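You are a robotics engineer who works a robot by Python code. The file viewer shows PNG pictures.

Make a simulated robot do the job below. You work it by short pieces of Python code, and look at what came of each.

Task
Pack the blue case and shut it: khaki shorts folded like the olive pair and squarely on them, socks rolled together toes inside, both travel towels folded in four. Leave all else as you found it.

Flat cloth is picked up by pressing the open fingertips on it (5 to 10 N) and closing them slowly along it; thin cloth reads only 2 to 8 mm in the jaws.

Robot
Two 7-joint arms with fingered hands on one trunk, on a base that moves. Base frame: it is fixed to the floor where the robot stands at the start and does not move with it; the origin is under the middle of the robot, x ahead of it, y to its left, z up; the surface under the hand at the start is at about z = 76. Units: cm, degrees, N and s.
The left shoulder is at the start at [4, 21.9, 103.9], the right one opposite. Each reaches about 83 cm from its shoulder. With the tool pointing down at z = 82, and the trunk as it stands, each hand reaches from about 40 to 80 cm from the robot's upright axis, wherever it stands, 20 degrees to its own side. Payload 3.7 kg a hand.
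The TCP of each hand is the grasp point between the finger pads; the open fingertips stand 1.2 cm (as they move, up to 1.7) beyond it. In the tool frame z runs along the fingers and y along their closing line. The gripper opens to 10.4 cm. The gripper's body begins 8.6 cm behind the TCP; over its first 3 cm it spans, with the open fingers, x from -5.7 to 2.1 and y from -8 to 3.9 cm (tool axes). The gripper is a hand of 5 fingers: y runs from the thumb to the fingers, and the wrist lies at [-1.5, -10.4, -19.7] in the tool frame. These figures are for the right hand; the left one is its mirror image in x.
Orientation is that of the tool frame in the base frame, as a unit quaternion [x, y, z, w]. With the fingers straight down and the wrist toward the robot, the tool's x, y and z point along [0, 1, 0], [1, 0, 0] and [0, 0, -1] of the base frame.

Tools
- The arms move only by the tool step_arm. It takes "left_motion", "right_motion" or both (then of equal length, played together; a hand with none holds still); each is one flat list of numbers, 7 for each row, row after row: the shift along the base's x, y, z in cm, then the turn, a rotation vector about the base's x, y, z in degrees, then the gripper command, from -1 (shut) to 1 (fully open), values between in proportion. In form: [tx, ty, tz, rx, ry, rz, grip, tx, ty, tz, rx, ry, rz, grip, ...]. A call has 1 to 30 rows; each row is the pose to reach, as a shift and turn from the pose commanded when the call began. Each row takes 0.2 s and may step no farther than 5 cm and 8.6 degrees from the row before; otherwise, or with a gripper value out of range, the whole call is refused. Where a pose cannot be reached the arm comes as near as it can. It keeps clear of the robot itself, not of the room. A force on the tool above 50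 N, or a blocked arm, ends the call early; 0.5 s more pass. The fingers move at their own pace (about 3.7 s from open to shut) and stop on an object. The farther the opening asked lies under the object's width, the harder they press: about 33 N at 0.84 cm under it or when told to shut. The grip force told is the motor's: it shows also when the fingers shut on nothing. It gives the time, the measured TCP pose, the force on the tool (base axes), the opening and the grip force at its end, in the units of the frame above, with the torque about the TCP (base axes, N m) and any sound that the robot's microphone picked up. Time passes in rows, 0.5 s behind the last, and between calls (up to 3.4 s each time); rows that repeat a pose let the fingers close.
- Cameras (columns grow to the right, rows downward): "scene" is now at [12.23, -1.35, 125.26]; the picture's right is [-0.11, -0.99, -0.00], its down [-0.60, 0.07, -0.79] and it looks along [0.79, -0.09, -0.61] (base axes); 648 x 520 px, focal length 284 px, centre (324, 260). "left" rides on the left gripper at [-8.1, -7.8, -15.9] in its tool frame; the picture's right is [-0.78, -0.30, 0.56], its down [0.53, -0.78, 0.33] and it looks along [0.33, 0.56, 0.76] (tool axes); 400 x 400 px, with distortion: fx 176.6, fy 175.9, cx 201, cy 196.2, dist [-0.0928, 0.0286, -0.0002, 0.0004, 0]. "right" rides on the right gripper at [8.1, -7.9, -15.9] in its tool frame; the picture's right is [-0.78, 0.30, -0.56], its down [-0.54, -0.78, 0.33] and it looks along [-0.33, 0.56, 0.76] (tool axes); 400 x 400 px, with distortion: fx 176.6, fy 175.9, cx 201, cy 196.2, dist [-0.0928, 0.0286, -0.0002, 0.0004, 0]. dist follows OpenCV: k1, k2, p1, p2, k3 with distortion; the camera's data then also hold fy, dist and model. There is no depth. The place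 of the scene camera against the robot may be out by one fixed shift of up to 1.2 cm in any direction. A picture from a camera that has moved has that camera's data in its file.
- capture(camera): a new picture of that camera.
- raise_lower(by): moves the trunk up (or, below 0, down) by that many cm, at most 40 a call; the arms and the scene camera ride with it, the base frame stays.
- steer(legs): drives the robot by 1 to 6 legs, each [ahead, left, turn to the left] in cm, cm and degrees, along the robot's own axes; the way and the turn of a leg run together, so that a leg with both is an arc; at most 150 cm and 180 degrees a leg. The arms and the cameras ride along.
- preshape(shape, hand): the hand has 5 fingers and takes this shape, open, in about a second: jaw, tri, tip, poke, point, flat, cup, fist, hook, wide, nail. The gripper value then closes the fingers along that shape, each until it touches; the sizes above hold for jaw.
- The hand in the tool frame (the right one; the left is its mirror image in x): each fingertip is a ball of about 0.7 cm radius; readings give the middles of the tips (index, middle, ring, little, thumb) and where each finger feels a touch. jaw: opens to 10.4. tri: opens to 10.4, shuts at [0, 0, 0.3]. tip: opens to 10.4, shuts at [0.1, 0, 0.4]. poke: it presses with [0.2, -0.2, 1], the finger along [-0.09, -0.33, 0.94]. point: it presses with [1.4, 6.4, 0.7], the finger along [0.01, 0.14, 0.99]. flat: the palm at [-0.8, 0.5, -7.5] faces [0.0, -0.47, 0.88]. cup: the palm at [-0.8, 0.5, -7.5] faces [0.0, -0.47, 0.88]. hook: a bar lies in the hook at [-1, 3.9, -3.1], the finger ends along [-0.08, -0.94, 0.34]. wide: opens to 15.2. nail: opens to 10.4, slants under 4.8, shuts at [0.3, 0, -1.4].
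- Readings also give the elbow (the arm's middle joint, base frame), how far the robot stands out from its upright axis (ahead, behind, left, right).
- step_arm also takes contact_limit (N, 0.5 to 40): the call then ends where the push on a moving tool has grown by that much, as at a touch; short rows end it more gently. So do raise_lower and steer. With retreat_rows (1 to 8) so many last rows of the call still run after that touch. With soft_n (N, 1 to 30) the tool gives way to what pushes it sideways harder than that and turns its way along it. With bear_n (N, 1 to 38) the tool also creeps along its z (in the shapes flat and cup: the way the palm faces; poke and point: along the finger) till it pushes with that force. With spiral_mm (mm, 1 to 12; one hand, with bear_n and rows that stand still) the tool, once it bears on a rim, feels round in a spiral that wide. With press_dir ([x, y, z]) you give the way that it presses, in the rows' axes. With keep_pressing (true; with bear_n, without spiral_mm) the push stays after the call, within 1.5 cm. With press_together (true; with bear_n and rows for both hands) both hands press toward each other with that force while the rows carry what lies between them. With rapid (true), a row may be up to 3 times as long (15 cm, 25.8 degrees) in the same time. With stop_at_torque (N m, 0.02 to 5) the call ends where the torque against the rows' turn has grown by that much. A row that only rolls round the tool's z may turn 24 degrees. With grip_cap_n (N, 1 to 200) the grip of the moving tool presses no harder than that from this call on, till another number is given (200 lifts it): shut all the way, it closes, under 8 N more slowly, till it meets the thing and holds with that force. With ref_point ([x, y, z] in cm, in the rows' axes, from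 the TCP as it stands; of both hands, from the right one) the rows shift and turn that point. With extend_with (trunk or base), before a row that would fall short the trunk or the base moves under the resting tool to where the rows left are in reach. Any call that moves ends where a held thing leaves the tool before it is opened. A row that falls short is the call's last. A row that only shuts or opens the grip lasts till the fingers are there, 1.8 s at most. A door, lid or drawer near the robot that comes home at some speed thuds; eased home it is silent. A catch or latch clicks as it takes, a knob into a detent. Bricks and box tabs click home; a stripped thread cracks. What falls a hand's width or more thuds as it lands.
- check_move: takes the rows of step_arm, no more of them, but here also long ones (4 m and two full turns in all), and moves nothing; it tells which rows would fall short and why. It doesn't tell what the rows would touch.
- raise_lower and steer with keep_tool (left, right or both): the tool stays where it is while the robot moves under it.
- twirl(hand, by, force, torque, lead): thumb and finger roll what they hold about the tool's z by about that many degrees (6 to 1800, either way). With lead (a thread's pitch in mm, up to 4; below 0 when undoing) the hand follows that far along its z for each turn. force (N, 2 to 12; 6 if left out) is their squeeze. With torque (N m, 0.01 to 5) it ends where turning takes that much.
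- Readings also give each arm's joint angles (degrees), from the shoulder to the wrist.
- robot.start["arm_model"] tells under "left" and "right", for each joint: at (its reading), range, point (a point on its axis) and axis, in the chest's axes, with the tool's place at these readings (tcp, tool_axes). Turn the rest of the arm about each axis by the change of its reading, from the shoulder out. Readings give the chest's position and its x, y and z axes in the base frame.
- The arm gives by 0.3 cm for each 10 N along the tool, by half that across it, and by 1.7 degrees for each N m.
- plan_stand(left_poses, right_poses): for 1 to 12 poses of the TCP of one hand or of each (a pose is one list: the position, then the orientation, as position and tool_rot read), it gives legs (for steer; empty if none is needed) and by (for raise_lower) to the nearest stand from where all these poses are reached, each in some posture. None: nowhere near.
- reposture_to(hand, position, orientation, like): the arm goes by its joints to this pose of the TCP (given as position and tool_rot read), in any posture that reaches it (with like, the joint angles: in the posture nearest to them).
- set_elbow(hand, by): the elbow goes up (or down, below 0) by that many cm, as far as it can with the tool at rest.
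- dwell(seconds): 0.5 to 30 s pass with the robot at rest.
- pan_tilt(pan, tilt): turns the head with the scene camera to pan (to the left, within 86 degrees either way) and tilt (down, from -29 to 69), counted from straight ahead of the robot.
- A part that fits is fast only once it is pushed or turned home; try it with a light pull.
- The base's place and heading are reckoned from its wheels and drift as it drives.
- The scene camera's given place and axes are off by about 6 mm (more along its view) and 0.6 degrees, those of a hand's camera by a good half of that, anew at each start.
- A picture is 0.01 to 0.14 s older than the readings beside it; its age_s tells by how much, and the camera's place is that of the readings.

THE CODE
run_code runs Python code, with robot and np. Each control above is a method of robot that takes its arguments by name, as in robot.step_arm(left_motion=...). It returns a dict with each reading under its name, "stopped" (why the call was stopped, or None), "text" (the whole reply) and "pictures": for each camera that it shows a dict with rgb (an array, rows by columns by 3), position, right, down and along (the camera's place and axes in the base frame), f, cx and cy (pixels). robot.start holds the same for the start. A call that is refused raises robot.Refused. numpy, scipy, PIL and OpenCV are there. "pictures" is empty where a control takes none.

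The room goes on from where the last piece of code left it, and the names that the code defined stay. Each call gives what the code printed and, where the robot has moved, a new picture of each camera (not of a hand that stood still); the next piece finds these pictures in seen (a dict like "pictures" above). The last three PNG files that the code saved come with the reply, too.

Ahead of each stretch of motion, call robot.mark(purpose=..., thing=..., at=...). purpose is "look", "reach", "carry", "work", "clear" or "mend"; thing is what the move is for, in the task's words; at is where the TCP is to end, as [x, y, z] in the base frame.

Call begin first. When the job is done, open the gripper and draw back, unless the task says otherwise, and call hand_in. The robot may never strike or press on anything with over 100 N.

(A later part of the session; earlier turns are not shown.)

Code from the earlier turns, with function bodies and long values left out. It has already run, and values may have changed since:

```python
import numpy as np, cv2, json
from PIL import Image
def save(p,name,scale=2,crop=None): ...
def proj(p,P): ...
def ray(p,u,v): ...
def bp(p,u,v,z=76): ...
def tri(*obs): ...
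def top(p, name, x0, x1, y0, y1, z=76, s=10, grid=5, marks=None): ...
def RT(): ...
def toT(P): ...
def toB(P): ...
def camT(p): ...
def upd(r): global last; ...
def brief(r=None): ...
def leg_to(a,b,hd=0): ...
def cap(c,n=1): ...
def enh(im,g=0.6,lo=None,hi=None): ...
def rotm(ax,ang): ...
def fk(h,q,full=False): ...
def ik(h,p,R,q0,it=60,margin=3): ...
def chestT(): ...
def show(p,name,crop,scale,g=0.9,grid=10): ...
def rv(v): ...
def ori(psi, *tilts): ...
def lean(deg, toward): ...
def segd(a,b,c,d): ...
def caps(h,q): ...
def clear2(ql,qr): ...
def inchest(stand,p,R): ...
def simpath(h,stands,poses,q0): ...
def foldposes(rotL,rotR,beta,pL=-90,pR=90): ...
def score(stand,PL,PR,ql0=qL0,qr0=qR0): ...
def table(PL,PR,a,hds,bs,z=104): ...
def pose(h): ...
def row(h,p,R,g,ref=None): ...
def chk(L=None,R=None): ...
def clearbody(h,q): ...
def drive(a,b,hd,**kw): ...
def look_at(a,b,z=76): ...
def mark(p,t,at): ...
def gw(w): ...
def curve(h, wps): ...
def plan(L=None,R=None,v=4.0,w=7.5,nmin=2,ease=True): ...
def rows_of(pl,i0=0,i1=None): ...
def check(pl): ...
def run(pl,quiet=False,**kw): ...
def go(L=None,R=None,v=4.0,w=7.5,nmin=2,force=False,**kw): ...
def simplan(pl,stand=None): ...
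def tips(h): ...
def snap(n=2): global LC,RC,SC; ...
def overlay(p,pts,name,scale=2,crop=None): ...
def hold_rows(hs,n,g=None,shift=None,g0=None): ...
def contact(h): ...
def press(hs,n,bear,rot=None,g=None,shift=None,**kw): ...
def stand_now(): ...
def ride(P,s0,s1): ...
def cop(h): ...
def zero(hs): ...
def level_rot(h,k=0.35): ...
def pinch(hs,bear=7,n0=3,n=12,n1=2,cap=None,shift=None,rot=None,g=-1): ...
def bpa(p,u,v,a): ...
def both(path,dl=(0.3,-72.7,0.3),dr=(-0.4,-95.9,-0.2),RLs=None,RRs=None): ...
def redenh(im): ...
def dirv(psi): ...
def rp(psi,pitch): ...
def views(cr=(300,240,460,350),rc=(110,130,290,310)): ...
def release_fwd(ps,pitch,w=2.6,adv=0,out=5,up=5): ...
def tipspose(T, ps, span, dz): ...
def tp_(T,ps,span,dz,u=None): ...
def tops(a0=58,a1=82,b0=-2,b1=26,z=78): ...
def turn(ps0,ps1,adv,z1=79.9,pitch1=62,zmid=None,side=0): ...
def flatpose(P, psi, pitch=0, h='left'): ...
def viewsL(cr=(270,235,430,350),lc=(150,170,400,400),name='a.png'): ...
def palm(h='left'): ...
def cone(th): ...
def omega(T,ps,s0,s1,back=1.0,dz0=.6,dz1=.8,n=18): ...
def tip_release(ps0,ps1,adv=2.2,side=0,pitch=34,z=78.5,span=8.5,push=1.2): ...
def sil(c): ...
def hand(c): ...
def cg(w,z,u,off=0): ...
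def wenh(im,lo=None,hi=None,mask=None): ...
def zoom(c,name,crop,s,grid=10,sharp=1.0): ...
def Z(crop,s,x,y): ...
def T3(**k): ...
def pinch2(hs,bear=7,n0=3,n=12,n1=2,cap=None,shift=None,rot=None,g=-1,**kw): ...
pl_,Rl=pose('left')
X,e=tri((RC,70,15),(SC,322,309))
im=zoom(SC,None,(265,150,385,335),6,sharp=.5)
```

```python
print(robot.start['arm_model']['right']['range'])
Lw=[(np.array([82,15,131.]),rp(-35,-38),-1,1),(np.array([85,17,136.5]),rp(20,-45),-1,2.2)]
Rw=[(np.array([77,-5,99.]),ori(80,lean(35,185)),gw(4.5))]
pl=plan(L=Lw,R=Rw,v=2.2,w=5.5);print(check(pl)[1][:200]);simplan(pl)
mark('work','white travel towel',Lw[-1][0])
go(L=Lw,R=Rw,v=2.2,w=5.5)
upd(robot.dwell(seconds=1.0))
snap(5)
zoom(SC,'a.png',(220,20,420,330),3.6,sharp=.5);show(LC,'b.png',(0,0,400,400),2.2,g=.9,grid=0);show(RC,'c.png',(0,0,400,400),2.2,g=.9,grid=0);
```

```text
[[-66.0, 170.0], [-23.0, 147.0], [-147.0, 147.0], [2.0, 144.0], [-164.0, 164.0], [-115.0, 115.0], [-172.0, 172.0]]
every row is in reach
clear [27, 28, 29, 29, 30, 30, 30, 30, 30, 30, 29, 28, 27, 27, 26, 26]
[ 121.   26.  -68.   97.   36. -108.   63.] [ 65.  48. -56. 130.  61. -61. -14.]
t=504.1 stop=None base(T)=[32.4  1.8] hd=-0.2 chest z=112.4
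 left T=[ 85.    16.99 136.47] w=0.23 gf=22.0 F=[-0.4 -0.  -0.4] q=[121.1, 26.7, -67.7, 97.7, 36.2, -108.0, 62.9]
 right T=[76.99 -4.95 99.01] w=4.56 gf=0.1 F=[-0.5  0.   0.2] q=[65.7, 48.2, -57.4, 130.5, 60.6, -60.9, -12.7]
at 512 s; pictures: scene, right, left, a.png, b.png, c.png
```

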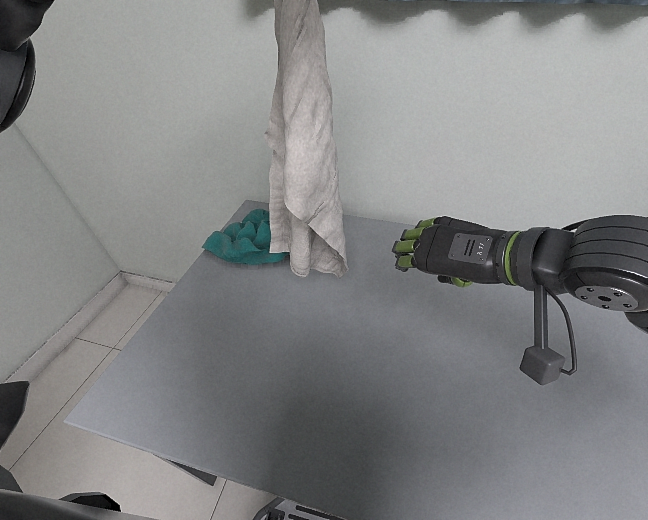

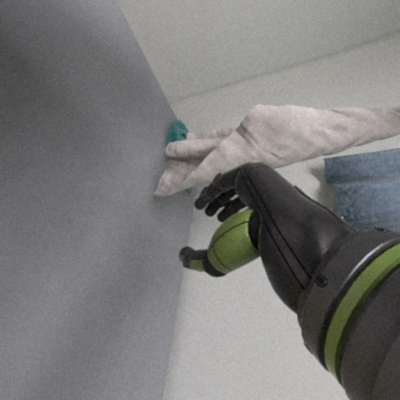

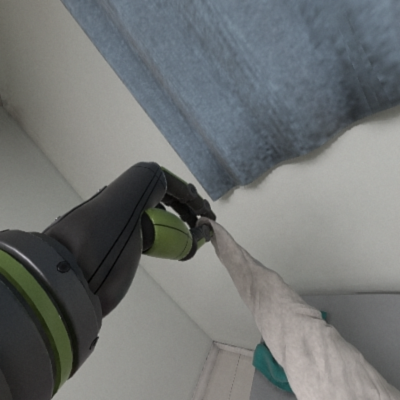

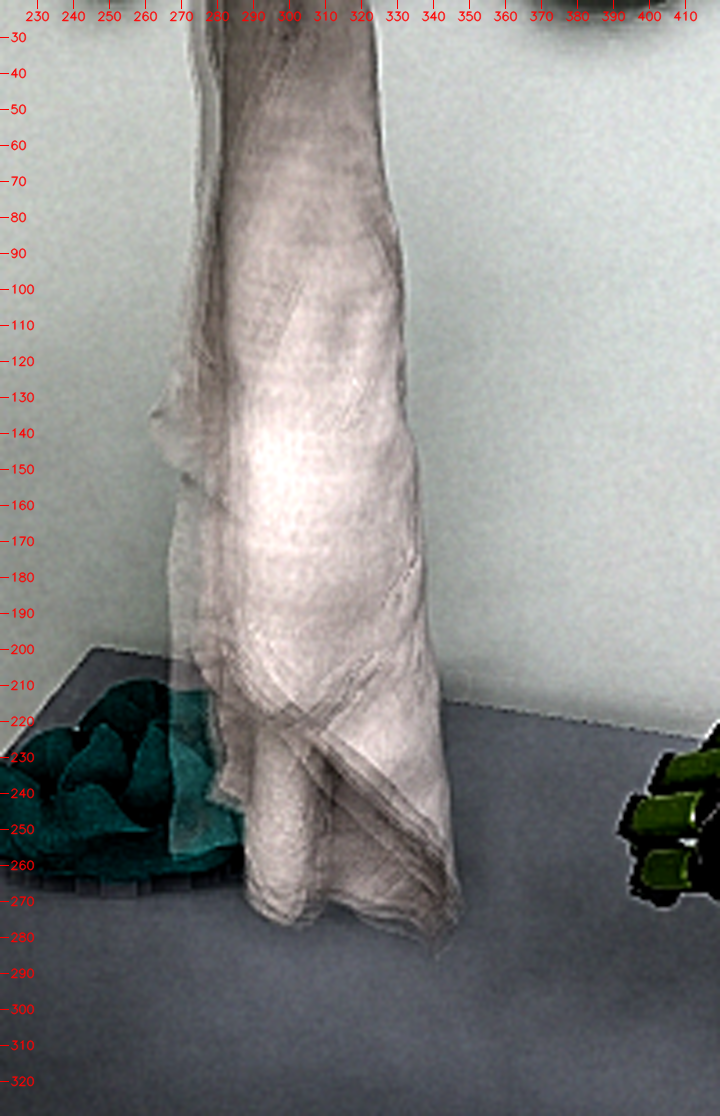

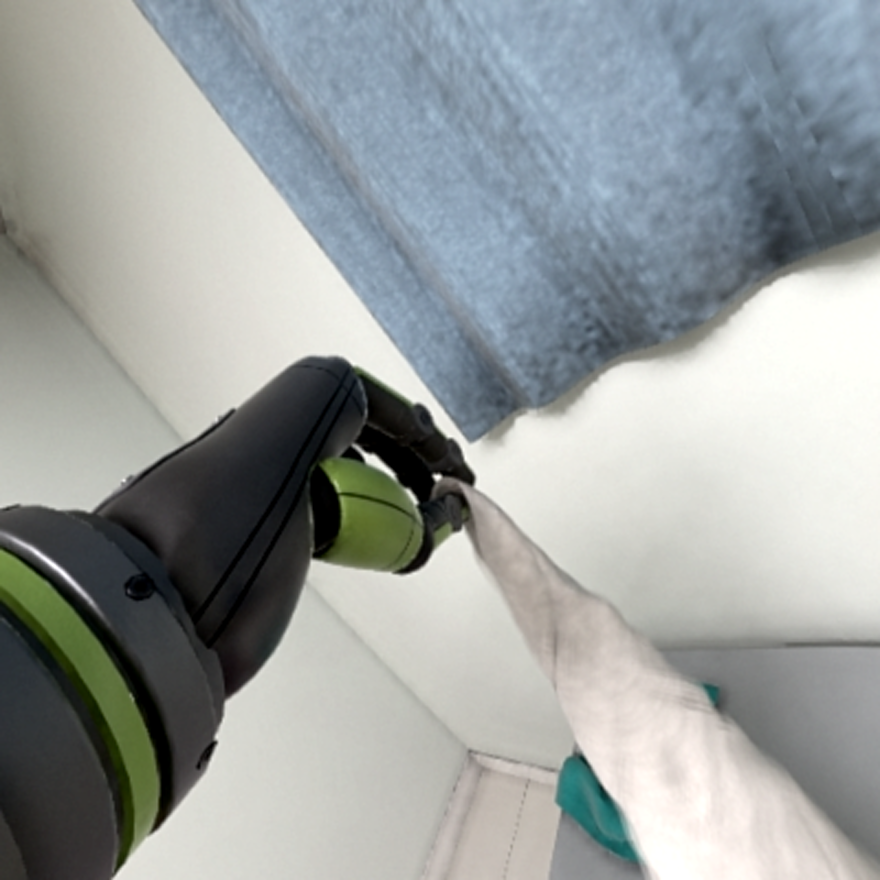

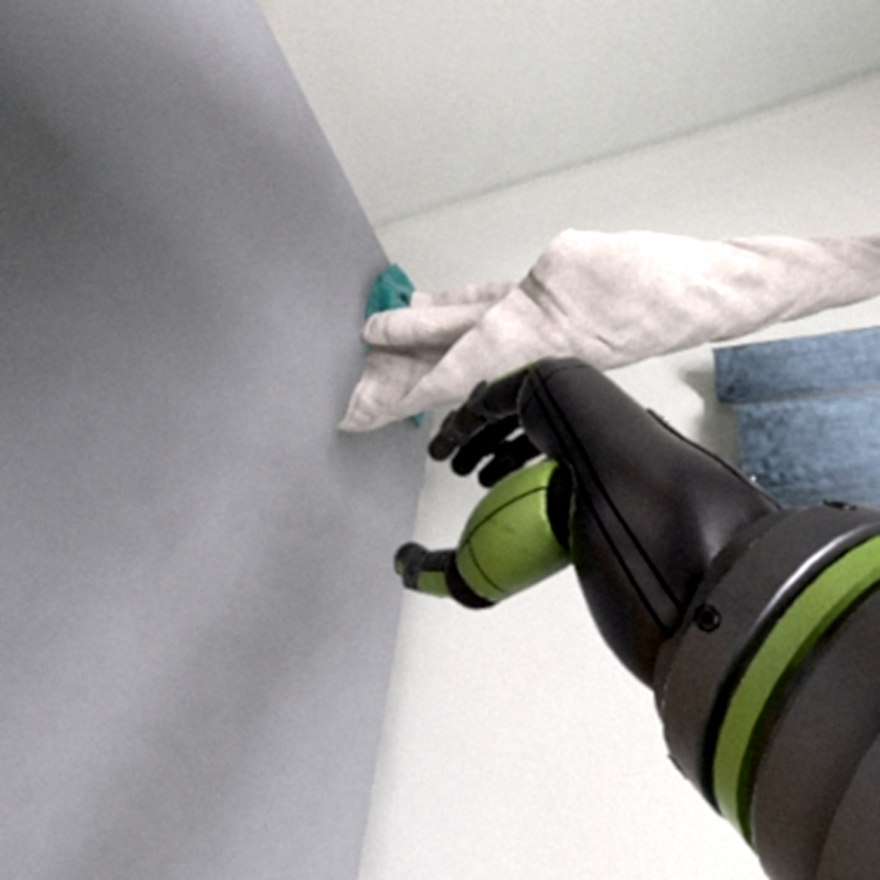

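```python
snap(4);brief()
zoom(SC,'a.png',(240,90,380,300),5,sharp=.5);zoom(LC,'b.png',(180,200,400,400),4.5);zoom(RC,'c.png',(140,80,400,220),5.5);
```

```text
t=505.6 stop=None base(T)=[32.4  1.8] hd=-0.2 chest z=112.4
 left T=[ 85.01  17.   136.46] w=0.23 gf=22.2 F=[-0.5  0.2 -0.7] q=[121.1, 26.7, -67.7, 97.7, 36.2, -108.0, 62.9]
 right T=[76.99 -4.96 99.02] w=4.56 gf=0.0 F=[-0.5  0.   0.3] q=[65.7, 48.2, -57.4, 130.5, 60.6, -60.9, -12.7]
at 512 s; pictures: a.png, b.png, c.png
```

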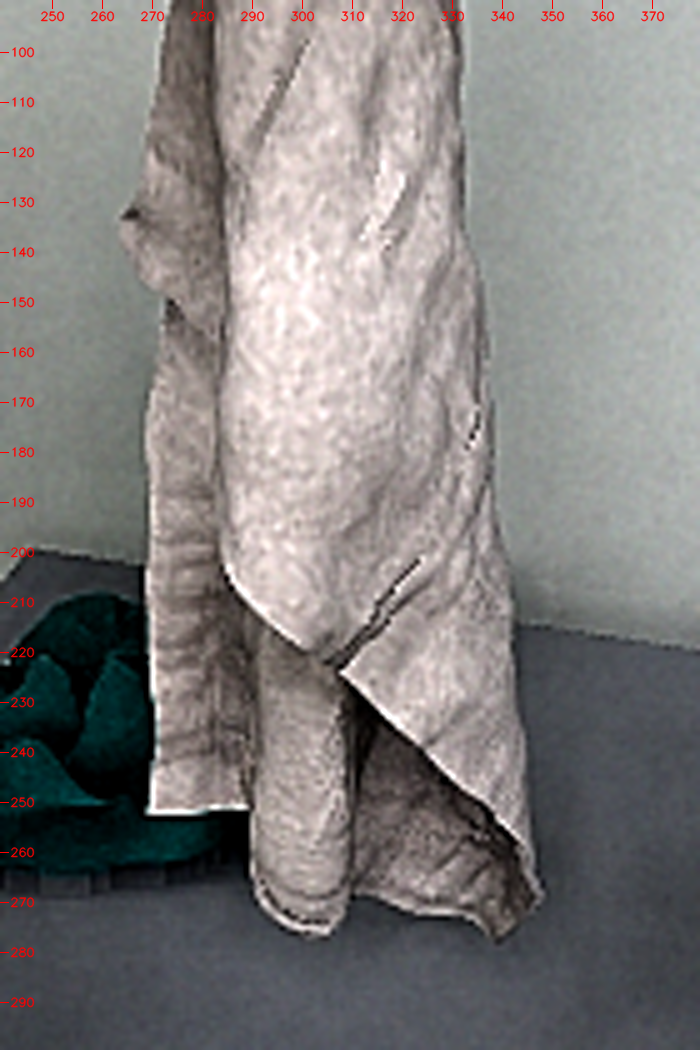

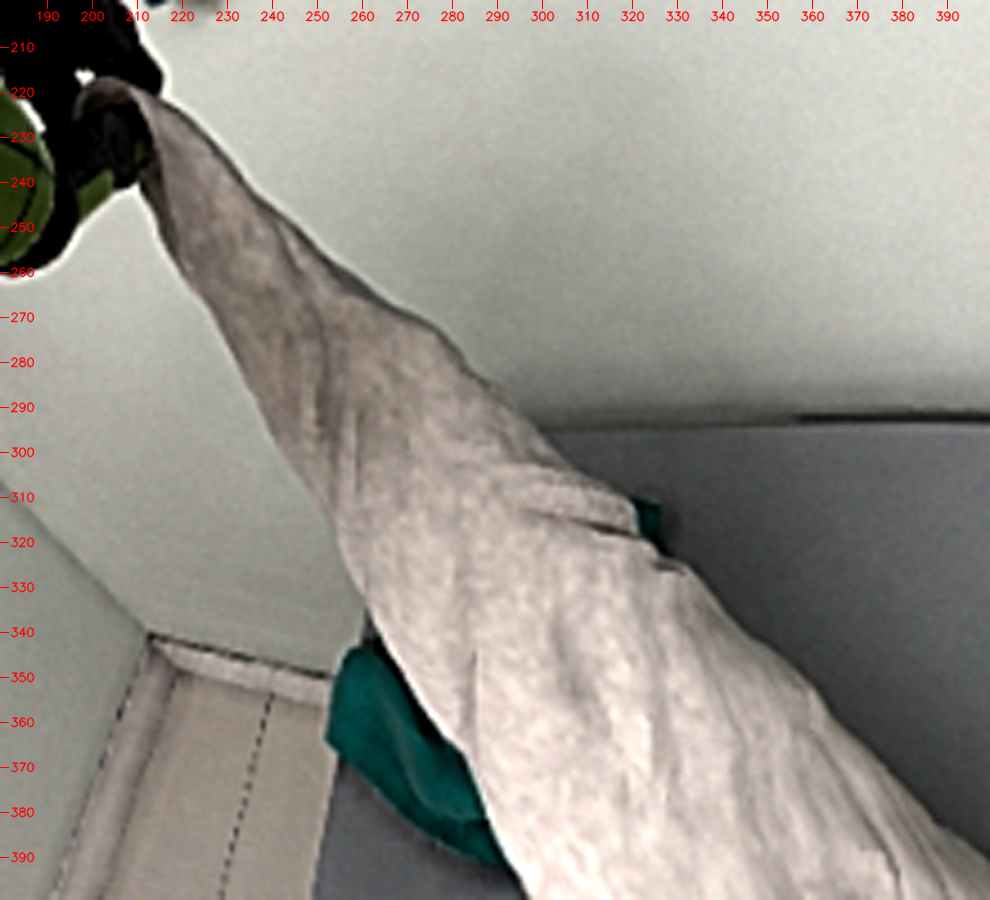

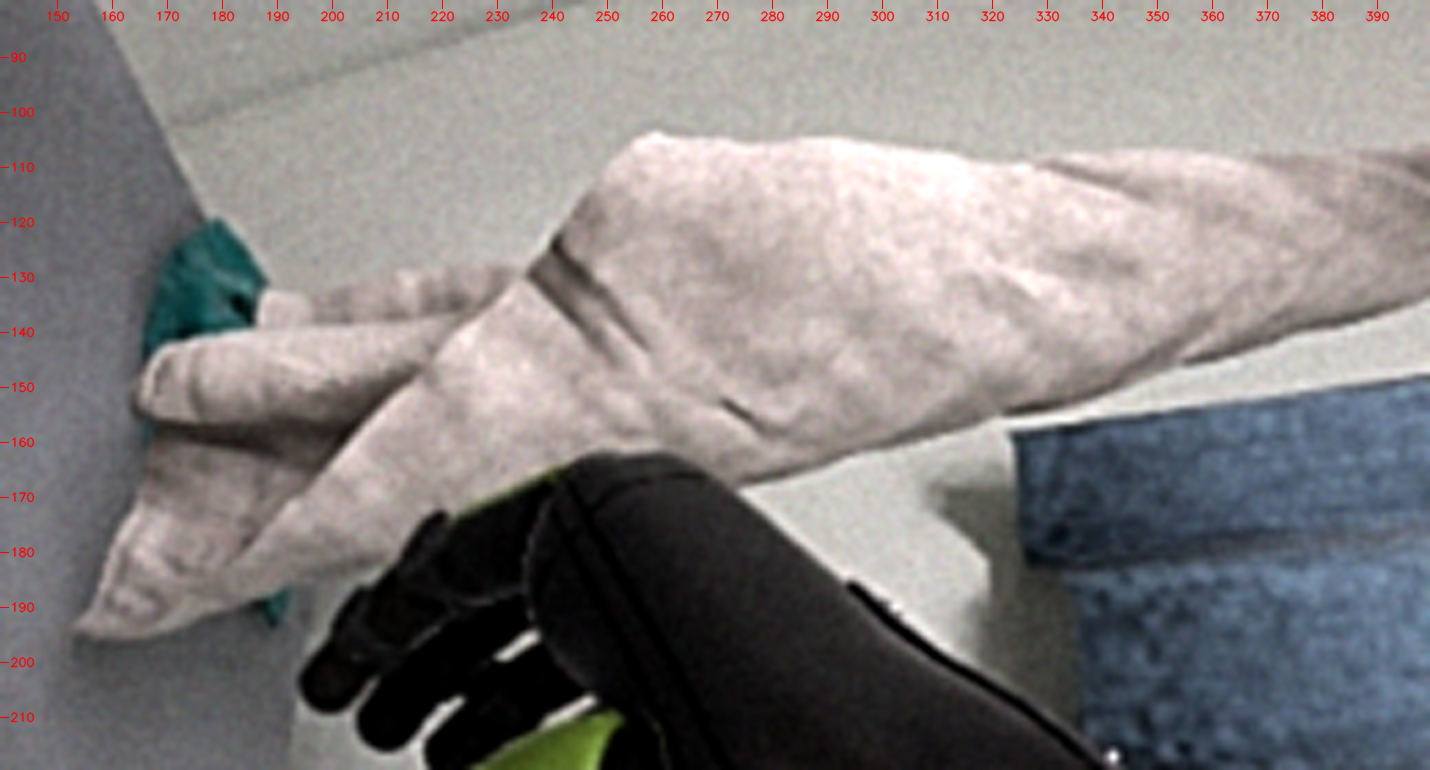

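```python
pl_,Rl=pose('left')
for nm,r,s in (('F',(187,133),(269,252.5)),('F2',(187,139),(289,251)),('O',(153,195),(339,277.5)),('fold',(164,152),(304,277)),('nearfold',(258,104),(284,203)),('nf2',(236,129),(307,224)),('Fup',(232,128),(269,205))):
    X,e=tri((RC,*r),(SC,*s));print(nm,np.round(X,1),e,'dist to grip %.1f'%np.linalg.norm(X-pl_))
for a in (82,85,88):
    d=ray(SC,264,137);t=(a-SC['position'][0])/d[0];print(np.round(SC['position']+d*t,1))
```

```text
F [86.2 25.9 88.2] [[0.3, 0.2], [-0.2, 0.4]] dist to grip 49.1
F2 [84.8 20.8 90.3] [[2.4, 1.6], [-1.2, 2.9]] dist to grip 46.3
O [90.4 10.2 79.3] [[-0.6, -0.4], [0.3, -0.6]] dist to grip 57.8
fold [83.7 17.2 84.9] [[0.1, 0.1], [-0.1, 0.2]] dist to grip 51.6
nearfold [ 78.8  18.2 106.9] [[2.4, 1.9], [-1.7, 3.0]] dist to grip 30.2
nf2 [ 80.3  14.9 102.5] [[1.0, 0.8], [-0.7, 1.2]] dist to grip 34.3
Fup [ 87.1  24.6 100.3] [[1.2, 0.9], [-0.9, 1.6]] dist to grip 37.0
[ 82.   21.  116.1]
[ 85.   22.4 114.8]
[ 88.   23.7 113.5]
at 512 s; pictures: none, as the robot has not moved
```

```python
Lw=[(np.array([87,10,136.]),rp(-10,-42),-1,1),(np.array([85,6.5,131.]),rp(-35,-38),-1,1.8),(np.array([77,6,120.]),rp(-55,-30),-1,3),(np.array([69,6,108.]),rp(-68,-22),-1,4.2),(np.array([65,6,100.]),rp(-72,-15),-1,5)]
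Rw=[(np.array([78,-17,98.]),ori(50,lean(20,185)),gw(4.5),1.6),(np.array([82,-22,92.]),ori(10),gw(4.5),4),(np.array([82,-22,92.]),ori(10),gw(4.5),5)]
pl=plan(L=Lw,R=Rw,v=1.7,w=5);print(check(pl)[1][:200]);simplan(pl)
mark('work','white travel towel',Lw[-1][0])
go(L=Lw,R=Rw,v=1.7,w=5)
snap(4)
zoom(SC,'a.png',(270,200,470,380),5,sharp=.5);show(RC,'c.png',(0,0,400,400),2.2,g=.9,grid=0)
Image.fromarray(wenh(top(SC,None,60,105,-20,30,z=76.5,s=18))).save('b.png')
```

```text
every row is in reach
clear [26, 27, 28, 29, 30, 31, 31, 31, 31, 31, 30, 29, 28, 28, 27, 26, 25, 23, 22, 21, 19, 18, 17, 17, 16, 15, 15, 15, 15, 16, 16, 17, 17, 17]
[ 69.  52. -56. 138.  84. -60.  12.] [ 59.  58. -53. 116.  56. -77.  40.]
t=520.6 stop=None base(T)=[32.4  1.8] hd=-0.2 chest z=112.5
 left T=[65.02  6.05 99.99] w=0.23 gf=22.2 F=[-0.2  0.6 -0.1] q=[68.1, 52.4, -55.7, 138.3, 83.6, -59.7, 11.3]
 right T=[ 81.99 -21.89  91.98] w=4.56 gf=0.0 F=[-0.2  0.3 -0.1] q=[58.1, 57.4, -51.8, 116.3, 54.8, -77.9, 40.5]
at 521 s; pictures: scene, right, left, a.png, c.png, b.png
```

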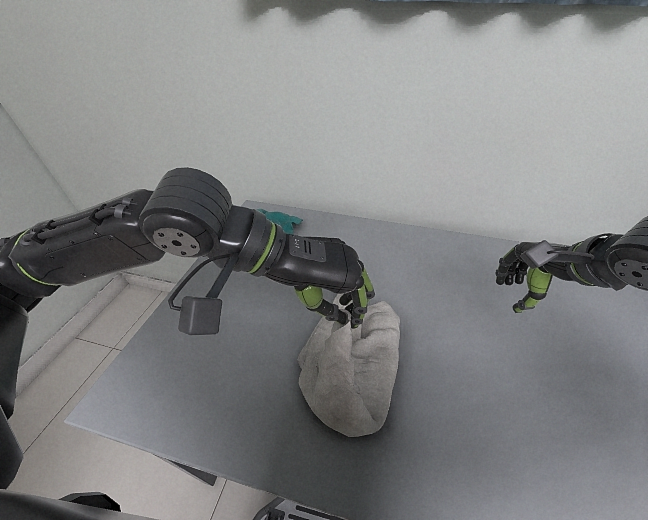

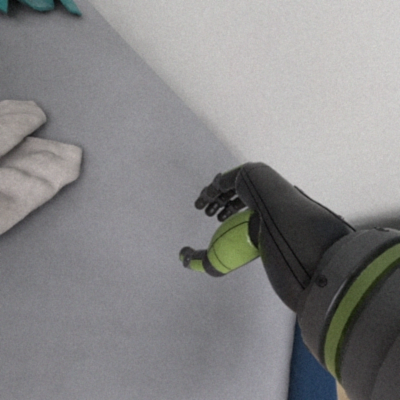

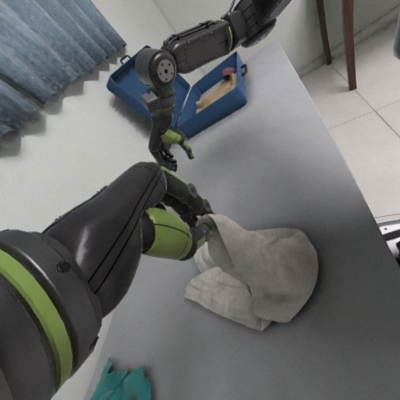

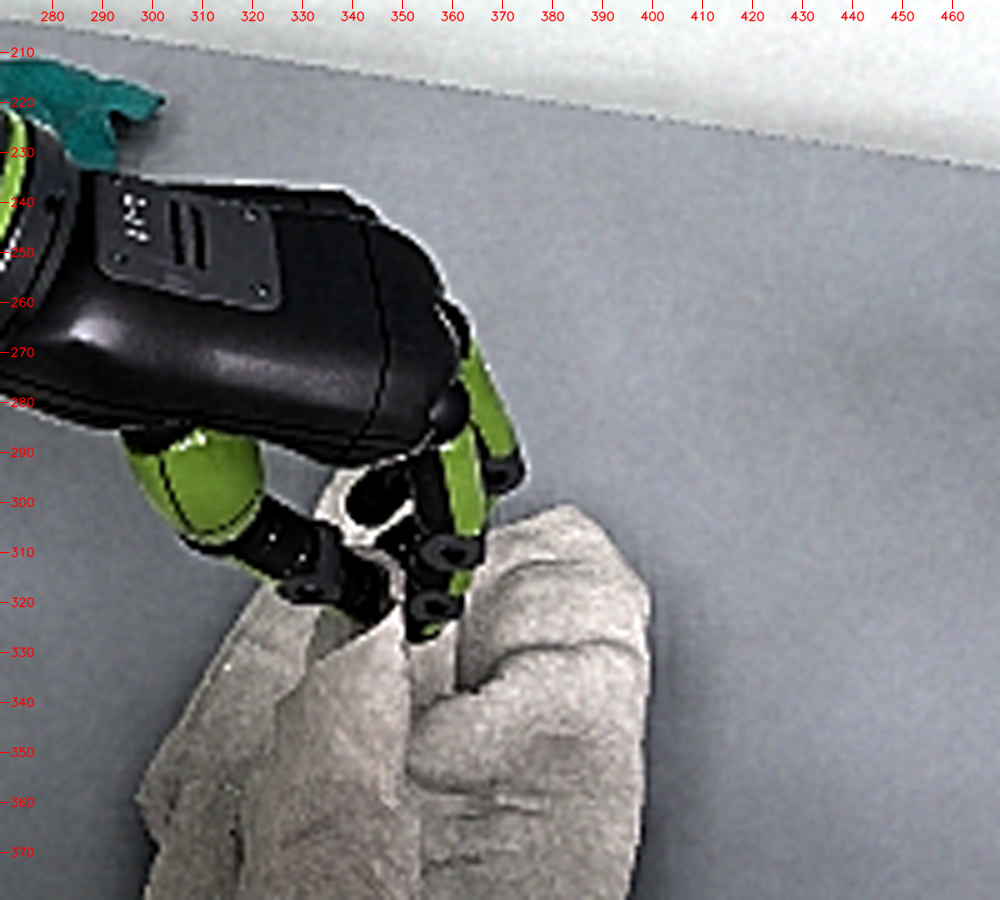

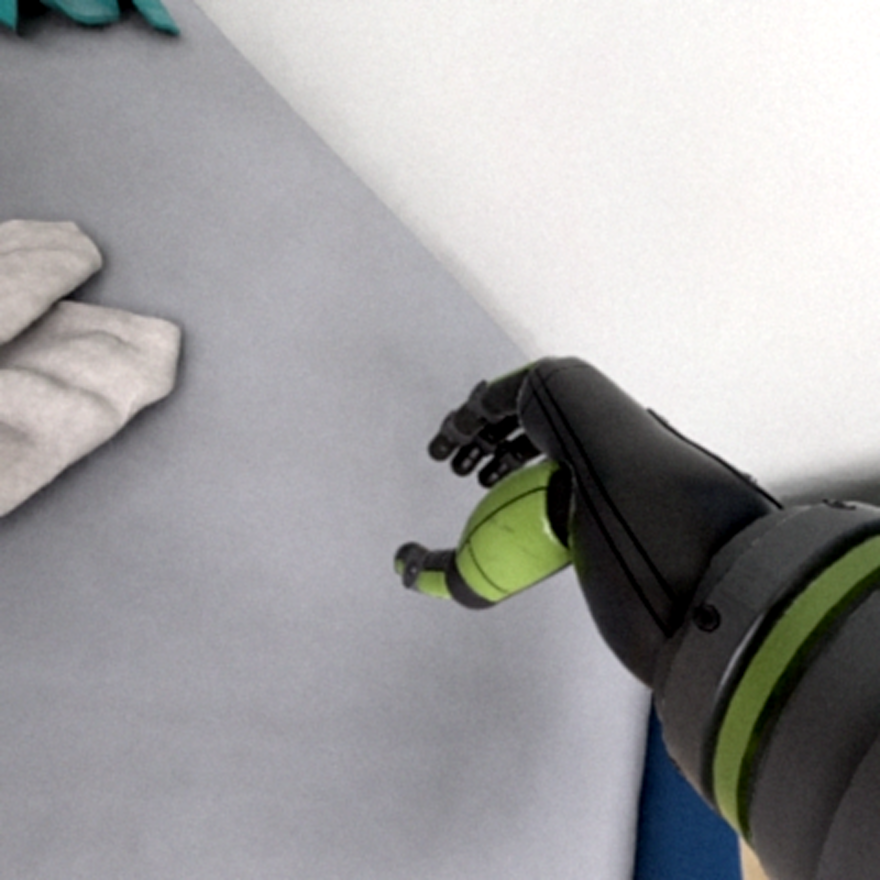

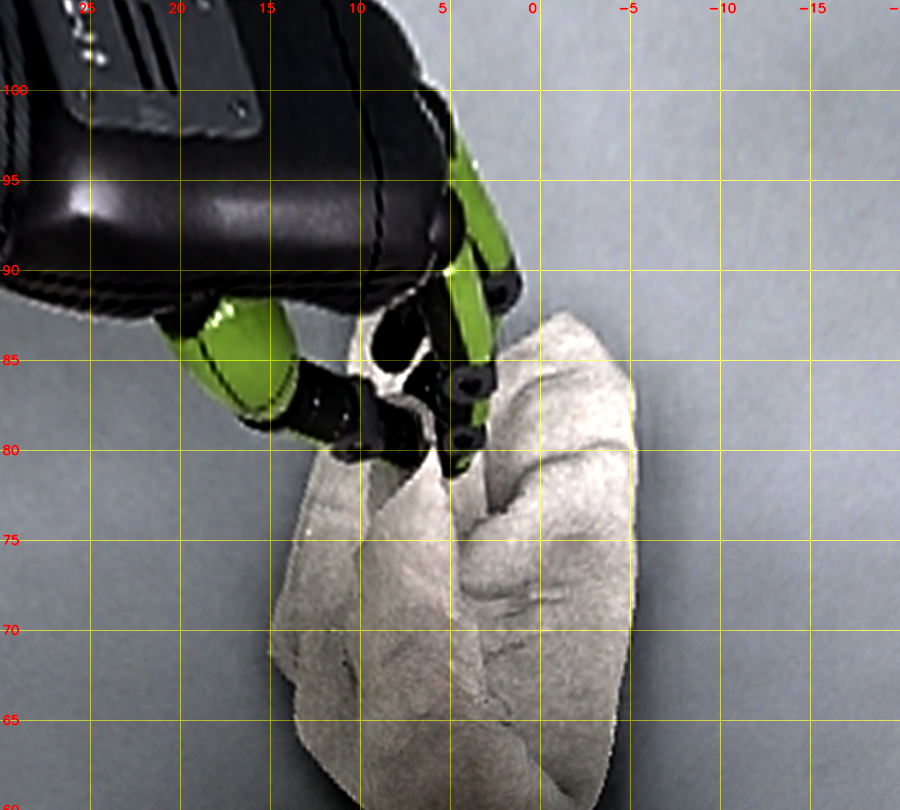

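```python
snap(6)
Image.fromarray(np.hstack([wenh(top(LC,None,55,95,-12,22,z=76.5,s=22)),wenh(top(RC,None,55,95,-12,22,z=76.5,s=22))])).save('b.png')
zoom(RC,'a.png',(0,85,100,245),7,sharp=.6);zoom(LC,'c.png',(175,205,330,340),7,sharp=.6);
```

```text
at 521 s; pictures: b.png, a.png, c.png
```

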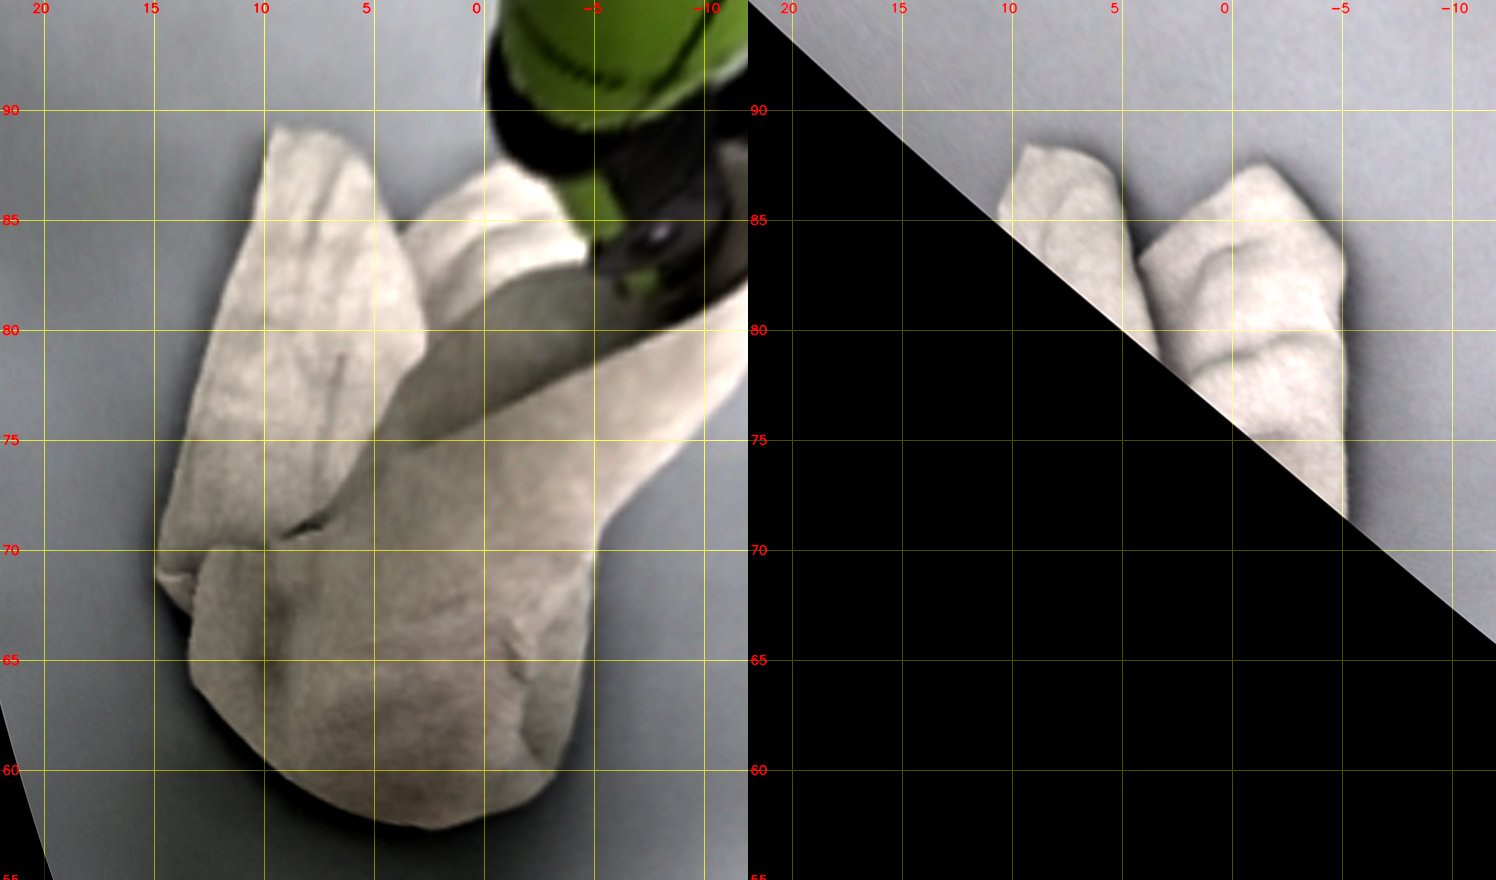

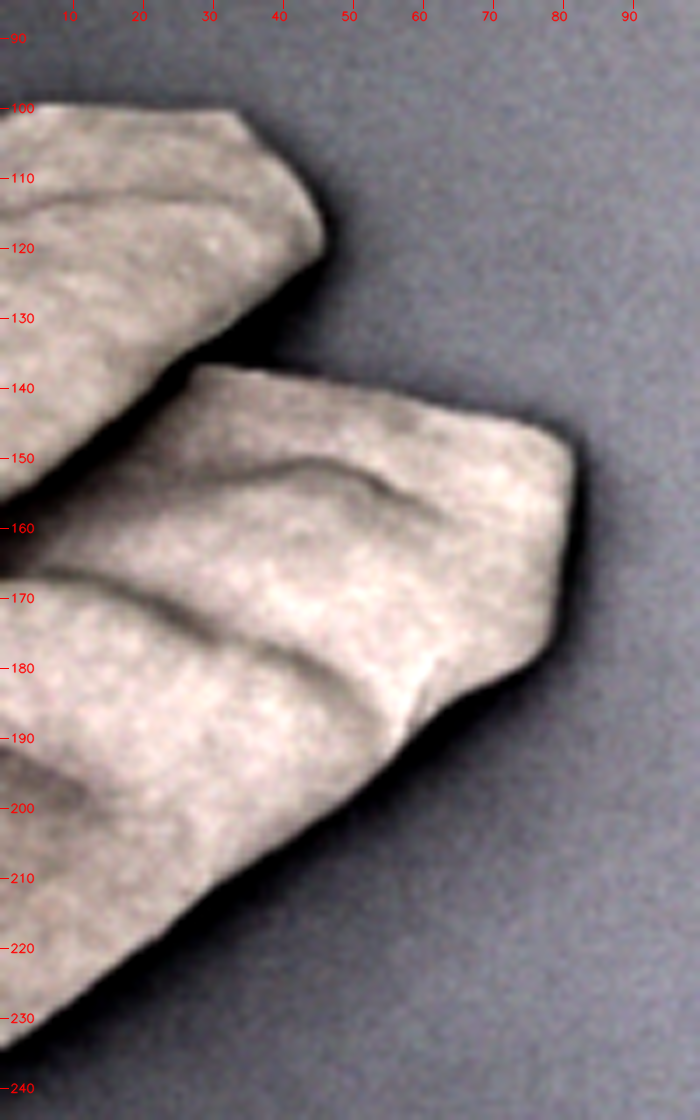

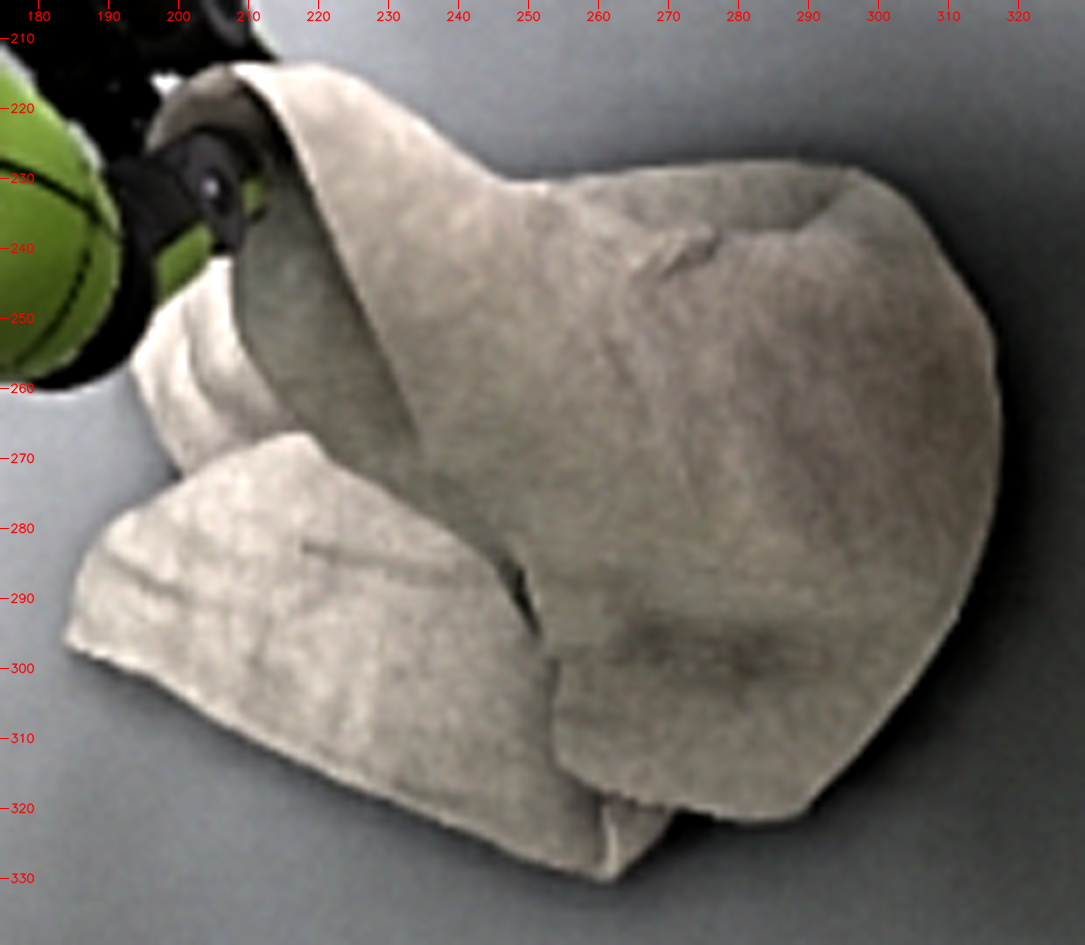

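```python
O=np.array([87.6,-1.4,0]);PO=O+dirv(218)*3.2+dirv(128)*2.2
Lw=[(np.array([63,13,92.]),rp(-72,-12),-1,1),(np.array([62,23,82.5]),rp(-70,-8),-1,2.2),(np.array([62,24.5,81.5]),rp(-70,-8),gw(3.5),3.3),(np.array([66,27,89.]),rp(-55,-4),gw(4),4.2),(np.array([78,27,90.]),rp(-25,0),gw(3.2),5.4)]
Rw=[(np.array([82.5,-19,91.]),ori(16),gw(4),1.6),(PO+[0,-5,86],ori(34),gw(3.1),4),(PO+[0,0,81.5],ori(38),gw(3.0),5.4)]
pl=plan(L=Lw,R=Rw,v=2.6,w=6,nmin=24);print(check(pl)[1][:200]);simplan(pl)
mark('reach','white travel towel',PO+[0,0,77])
go(L=Lw,R=Rw,v=2.6,w=6,nmin=24)
snap(4)
Image.fromarray(np.hstack([wenh(top(LC,None,70,95,-12,22,z=76.3,s=24)),wenh(top(RC,None,70,95,-12,22,z=76.3,s=24,marks=tips('right')))])).save('b.png')
zoom(RC,'a.png',(40,120,280,360),4,sharp=.6);
```

```text
every row is in reach
clear [18, 19, 21, 23, 24, 26, 28, 30, 31, 31, 31, 31, 31, 31, 30, 30, 28, 27, 26, 25, 24, 23, 22, 22, 20, 19]
[ 55.  68. -54. 120.  66. -64.  24.] [ 56.  29. -65.  98.  47. -66.  25.]
t=527.2 stop=None base(T)=[32.4  1.8] hd=-0.2 chest z=112.5
 left T=[78.07 26.94 90.02] w=3.38 gf=0.1 F=[-0.6  0.6 -0.1] q=[56.0, 68.6, -55.3, 119.9, 66.6, -63.8, 24.4]
 right T=[83.79 -1.66 81.52] w=3.19 gf=0.1 F=[-0.3  0.  -0.2] q=[56.0, 28.7, -65.2, 98.5, 47.1, -66.0, 24.6]
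at 527 s; pictures: scene, right, left, b.png, a.png
```

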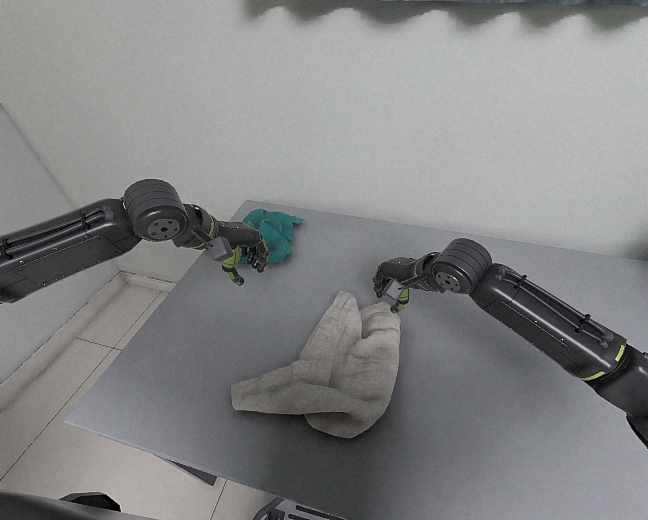

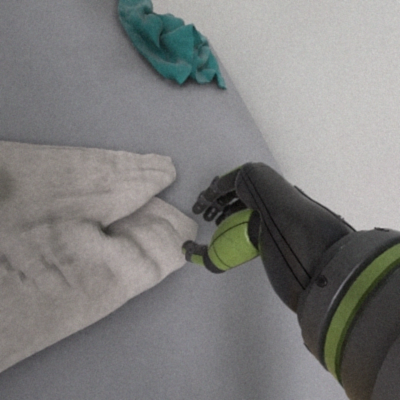

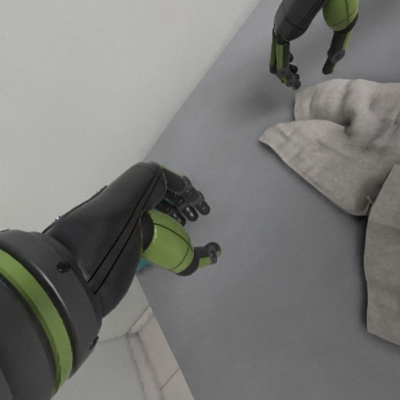

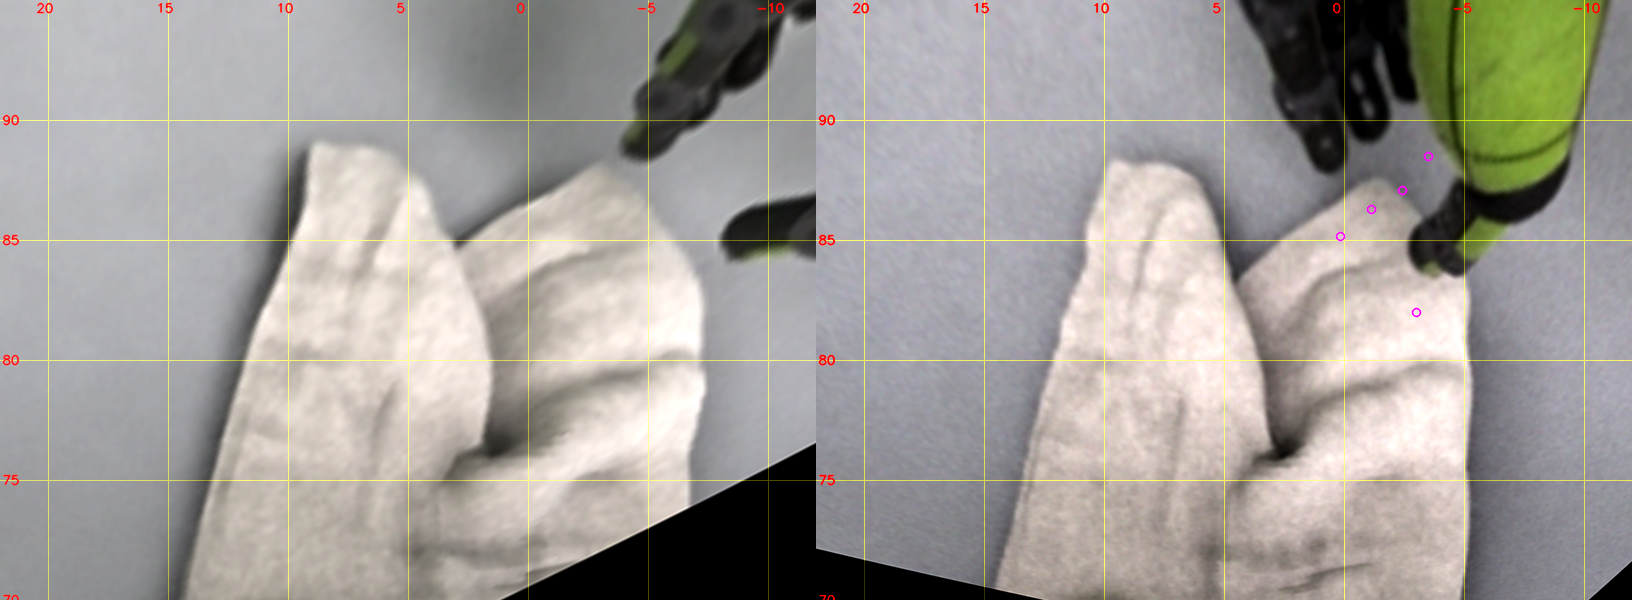

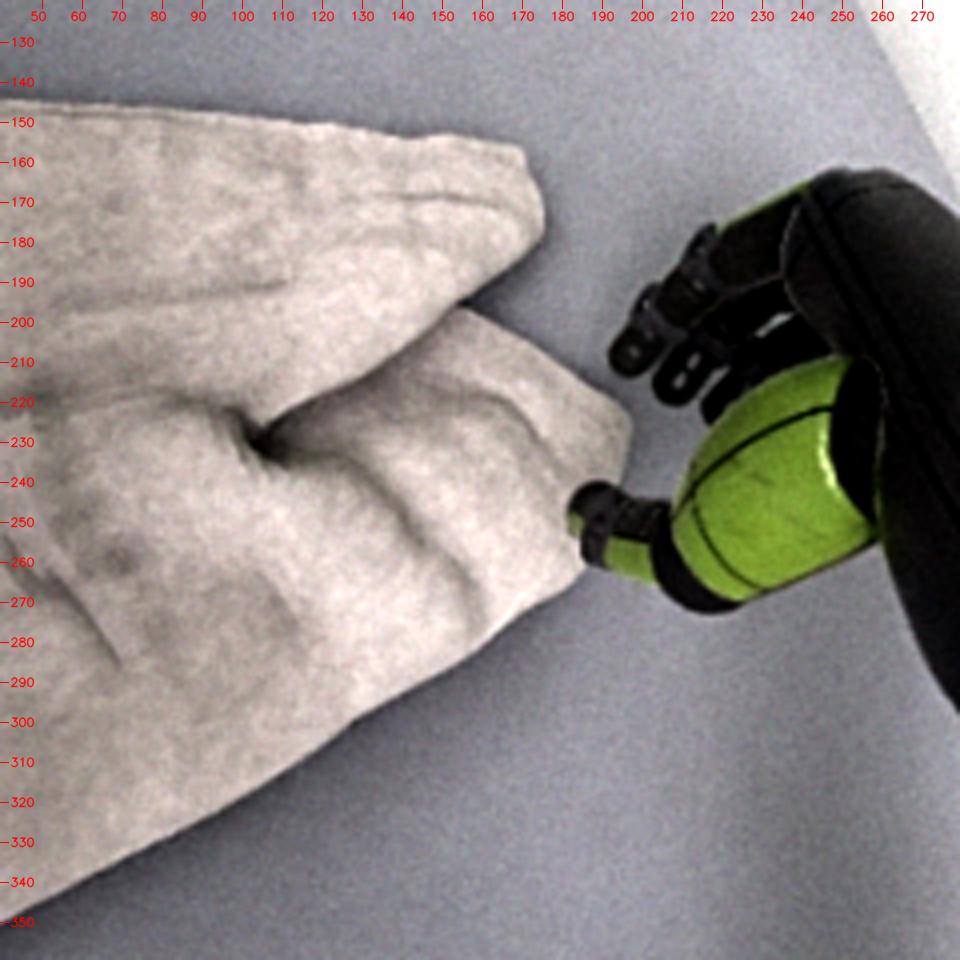

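```python
PO2=PO+dirv(218)*.5+dirv(128)*.1
zero(['right'])
mark('work','white travel towel',PO2+[0,0,77])
go(R=[(PO2+[0,0,77.6],ori(38),gw(3.0))],v=1.2)
press(['right'],5,6)
print(cop('right'),np.round(tips('right'),1))
snap(2);A=zoom(RC,None,(110,150,270,310),5,sharp=.6)
pinch2(['right'],bear=7,n0=3,n=9,n1=2,cap=20,rot={'right':level_rot('right')})
snap(2);B=zoom(RC,None,(110,150,270,310),5,sharp=.6);Image.fromarray(np.hstack([A,B])).save('a.png')
```

```text
t=528.5 stop=None base(T)=[32.4  1.8] hd=-0.2 chest z=112.5
 left T=[78.05 26.96 89.97] w=3.38 gf=0.1 F=[-0.6  0.2 -0.1] q=[55.9, 68.6, -55.3, 119.9, 66.5, -63.7, 24.4]
 right T=[83.26 -1.89 77.75] w=3.19 gf=0.1 F=[-0.7  0.2  2.4] q=[52.8, 29.3, -67.6, 97.1, 43.6, -61.1, 25.0]
t=529.7 stop=None base(T)=[32.4  1.8] hd=-0.2 chest z=112.5
 left T=[78.07 26.97 89.97] w=3.38 gf=0.0 F=[-0.5  0.3  0.2] q=[55.9, 68.5, -55.3, 119.8, 66.5, -63.8, 24.4]
 right T=[83.31 -1.86 77.64] w=3.04 gf=0.1 F=[-1.1  0.4  5.6] q=[52.7, 29.2, -67.6, 96.7, 43.6, -60.8, 24.8]
right F=[-1.1  0.4  5.6] centre(a,b)=(-1.6,-1.4) []
(np.float64(-2.857883254995744), np.float64(5.799999999999998)) [[84.7 -0.1 77.3]
 [85.7 -1.3 77.2]
 [86.6 -2.6 77.6]
 [88.  -3.7 78.9]
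 [81.5 -3.2 77.3]]
t=534.5 stop=None base(T)=[32.4  1.8] hd=-0.2 chest z=112.5
 left T=[78.07 27.   89.97] w=3.38 gf=0.2 F=[-0.7  0.4 -0.3] q=[55.9, 68.4, -55.4, 119.7, 66.5, -63.8, 24.3]
 right T=[83.29 -1.76 77.2 ] w=0.68 gf=20.5 F=[-1.2  1.5  7.8] q=[52.6, 28.6, -67.9, 95.9, 43.6, -60.9, 24.5]
right [[0.63, 1.16, 0.37], [-1.22, 0.99, 0.4], [-2.77, 0.73, -0.04], [-4.25, 0.78, -1.25], [0.19, -0.03, -0.13]] [-0.  8.]
at 535 s; pictures: scene, right, a.png
```

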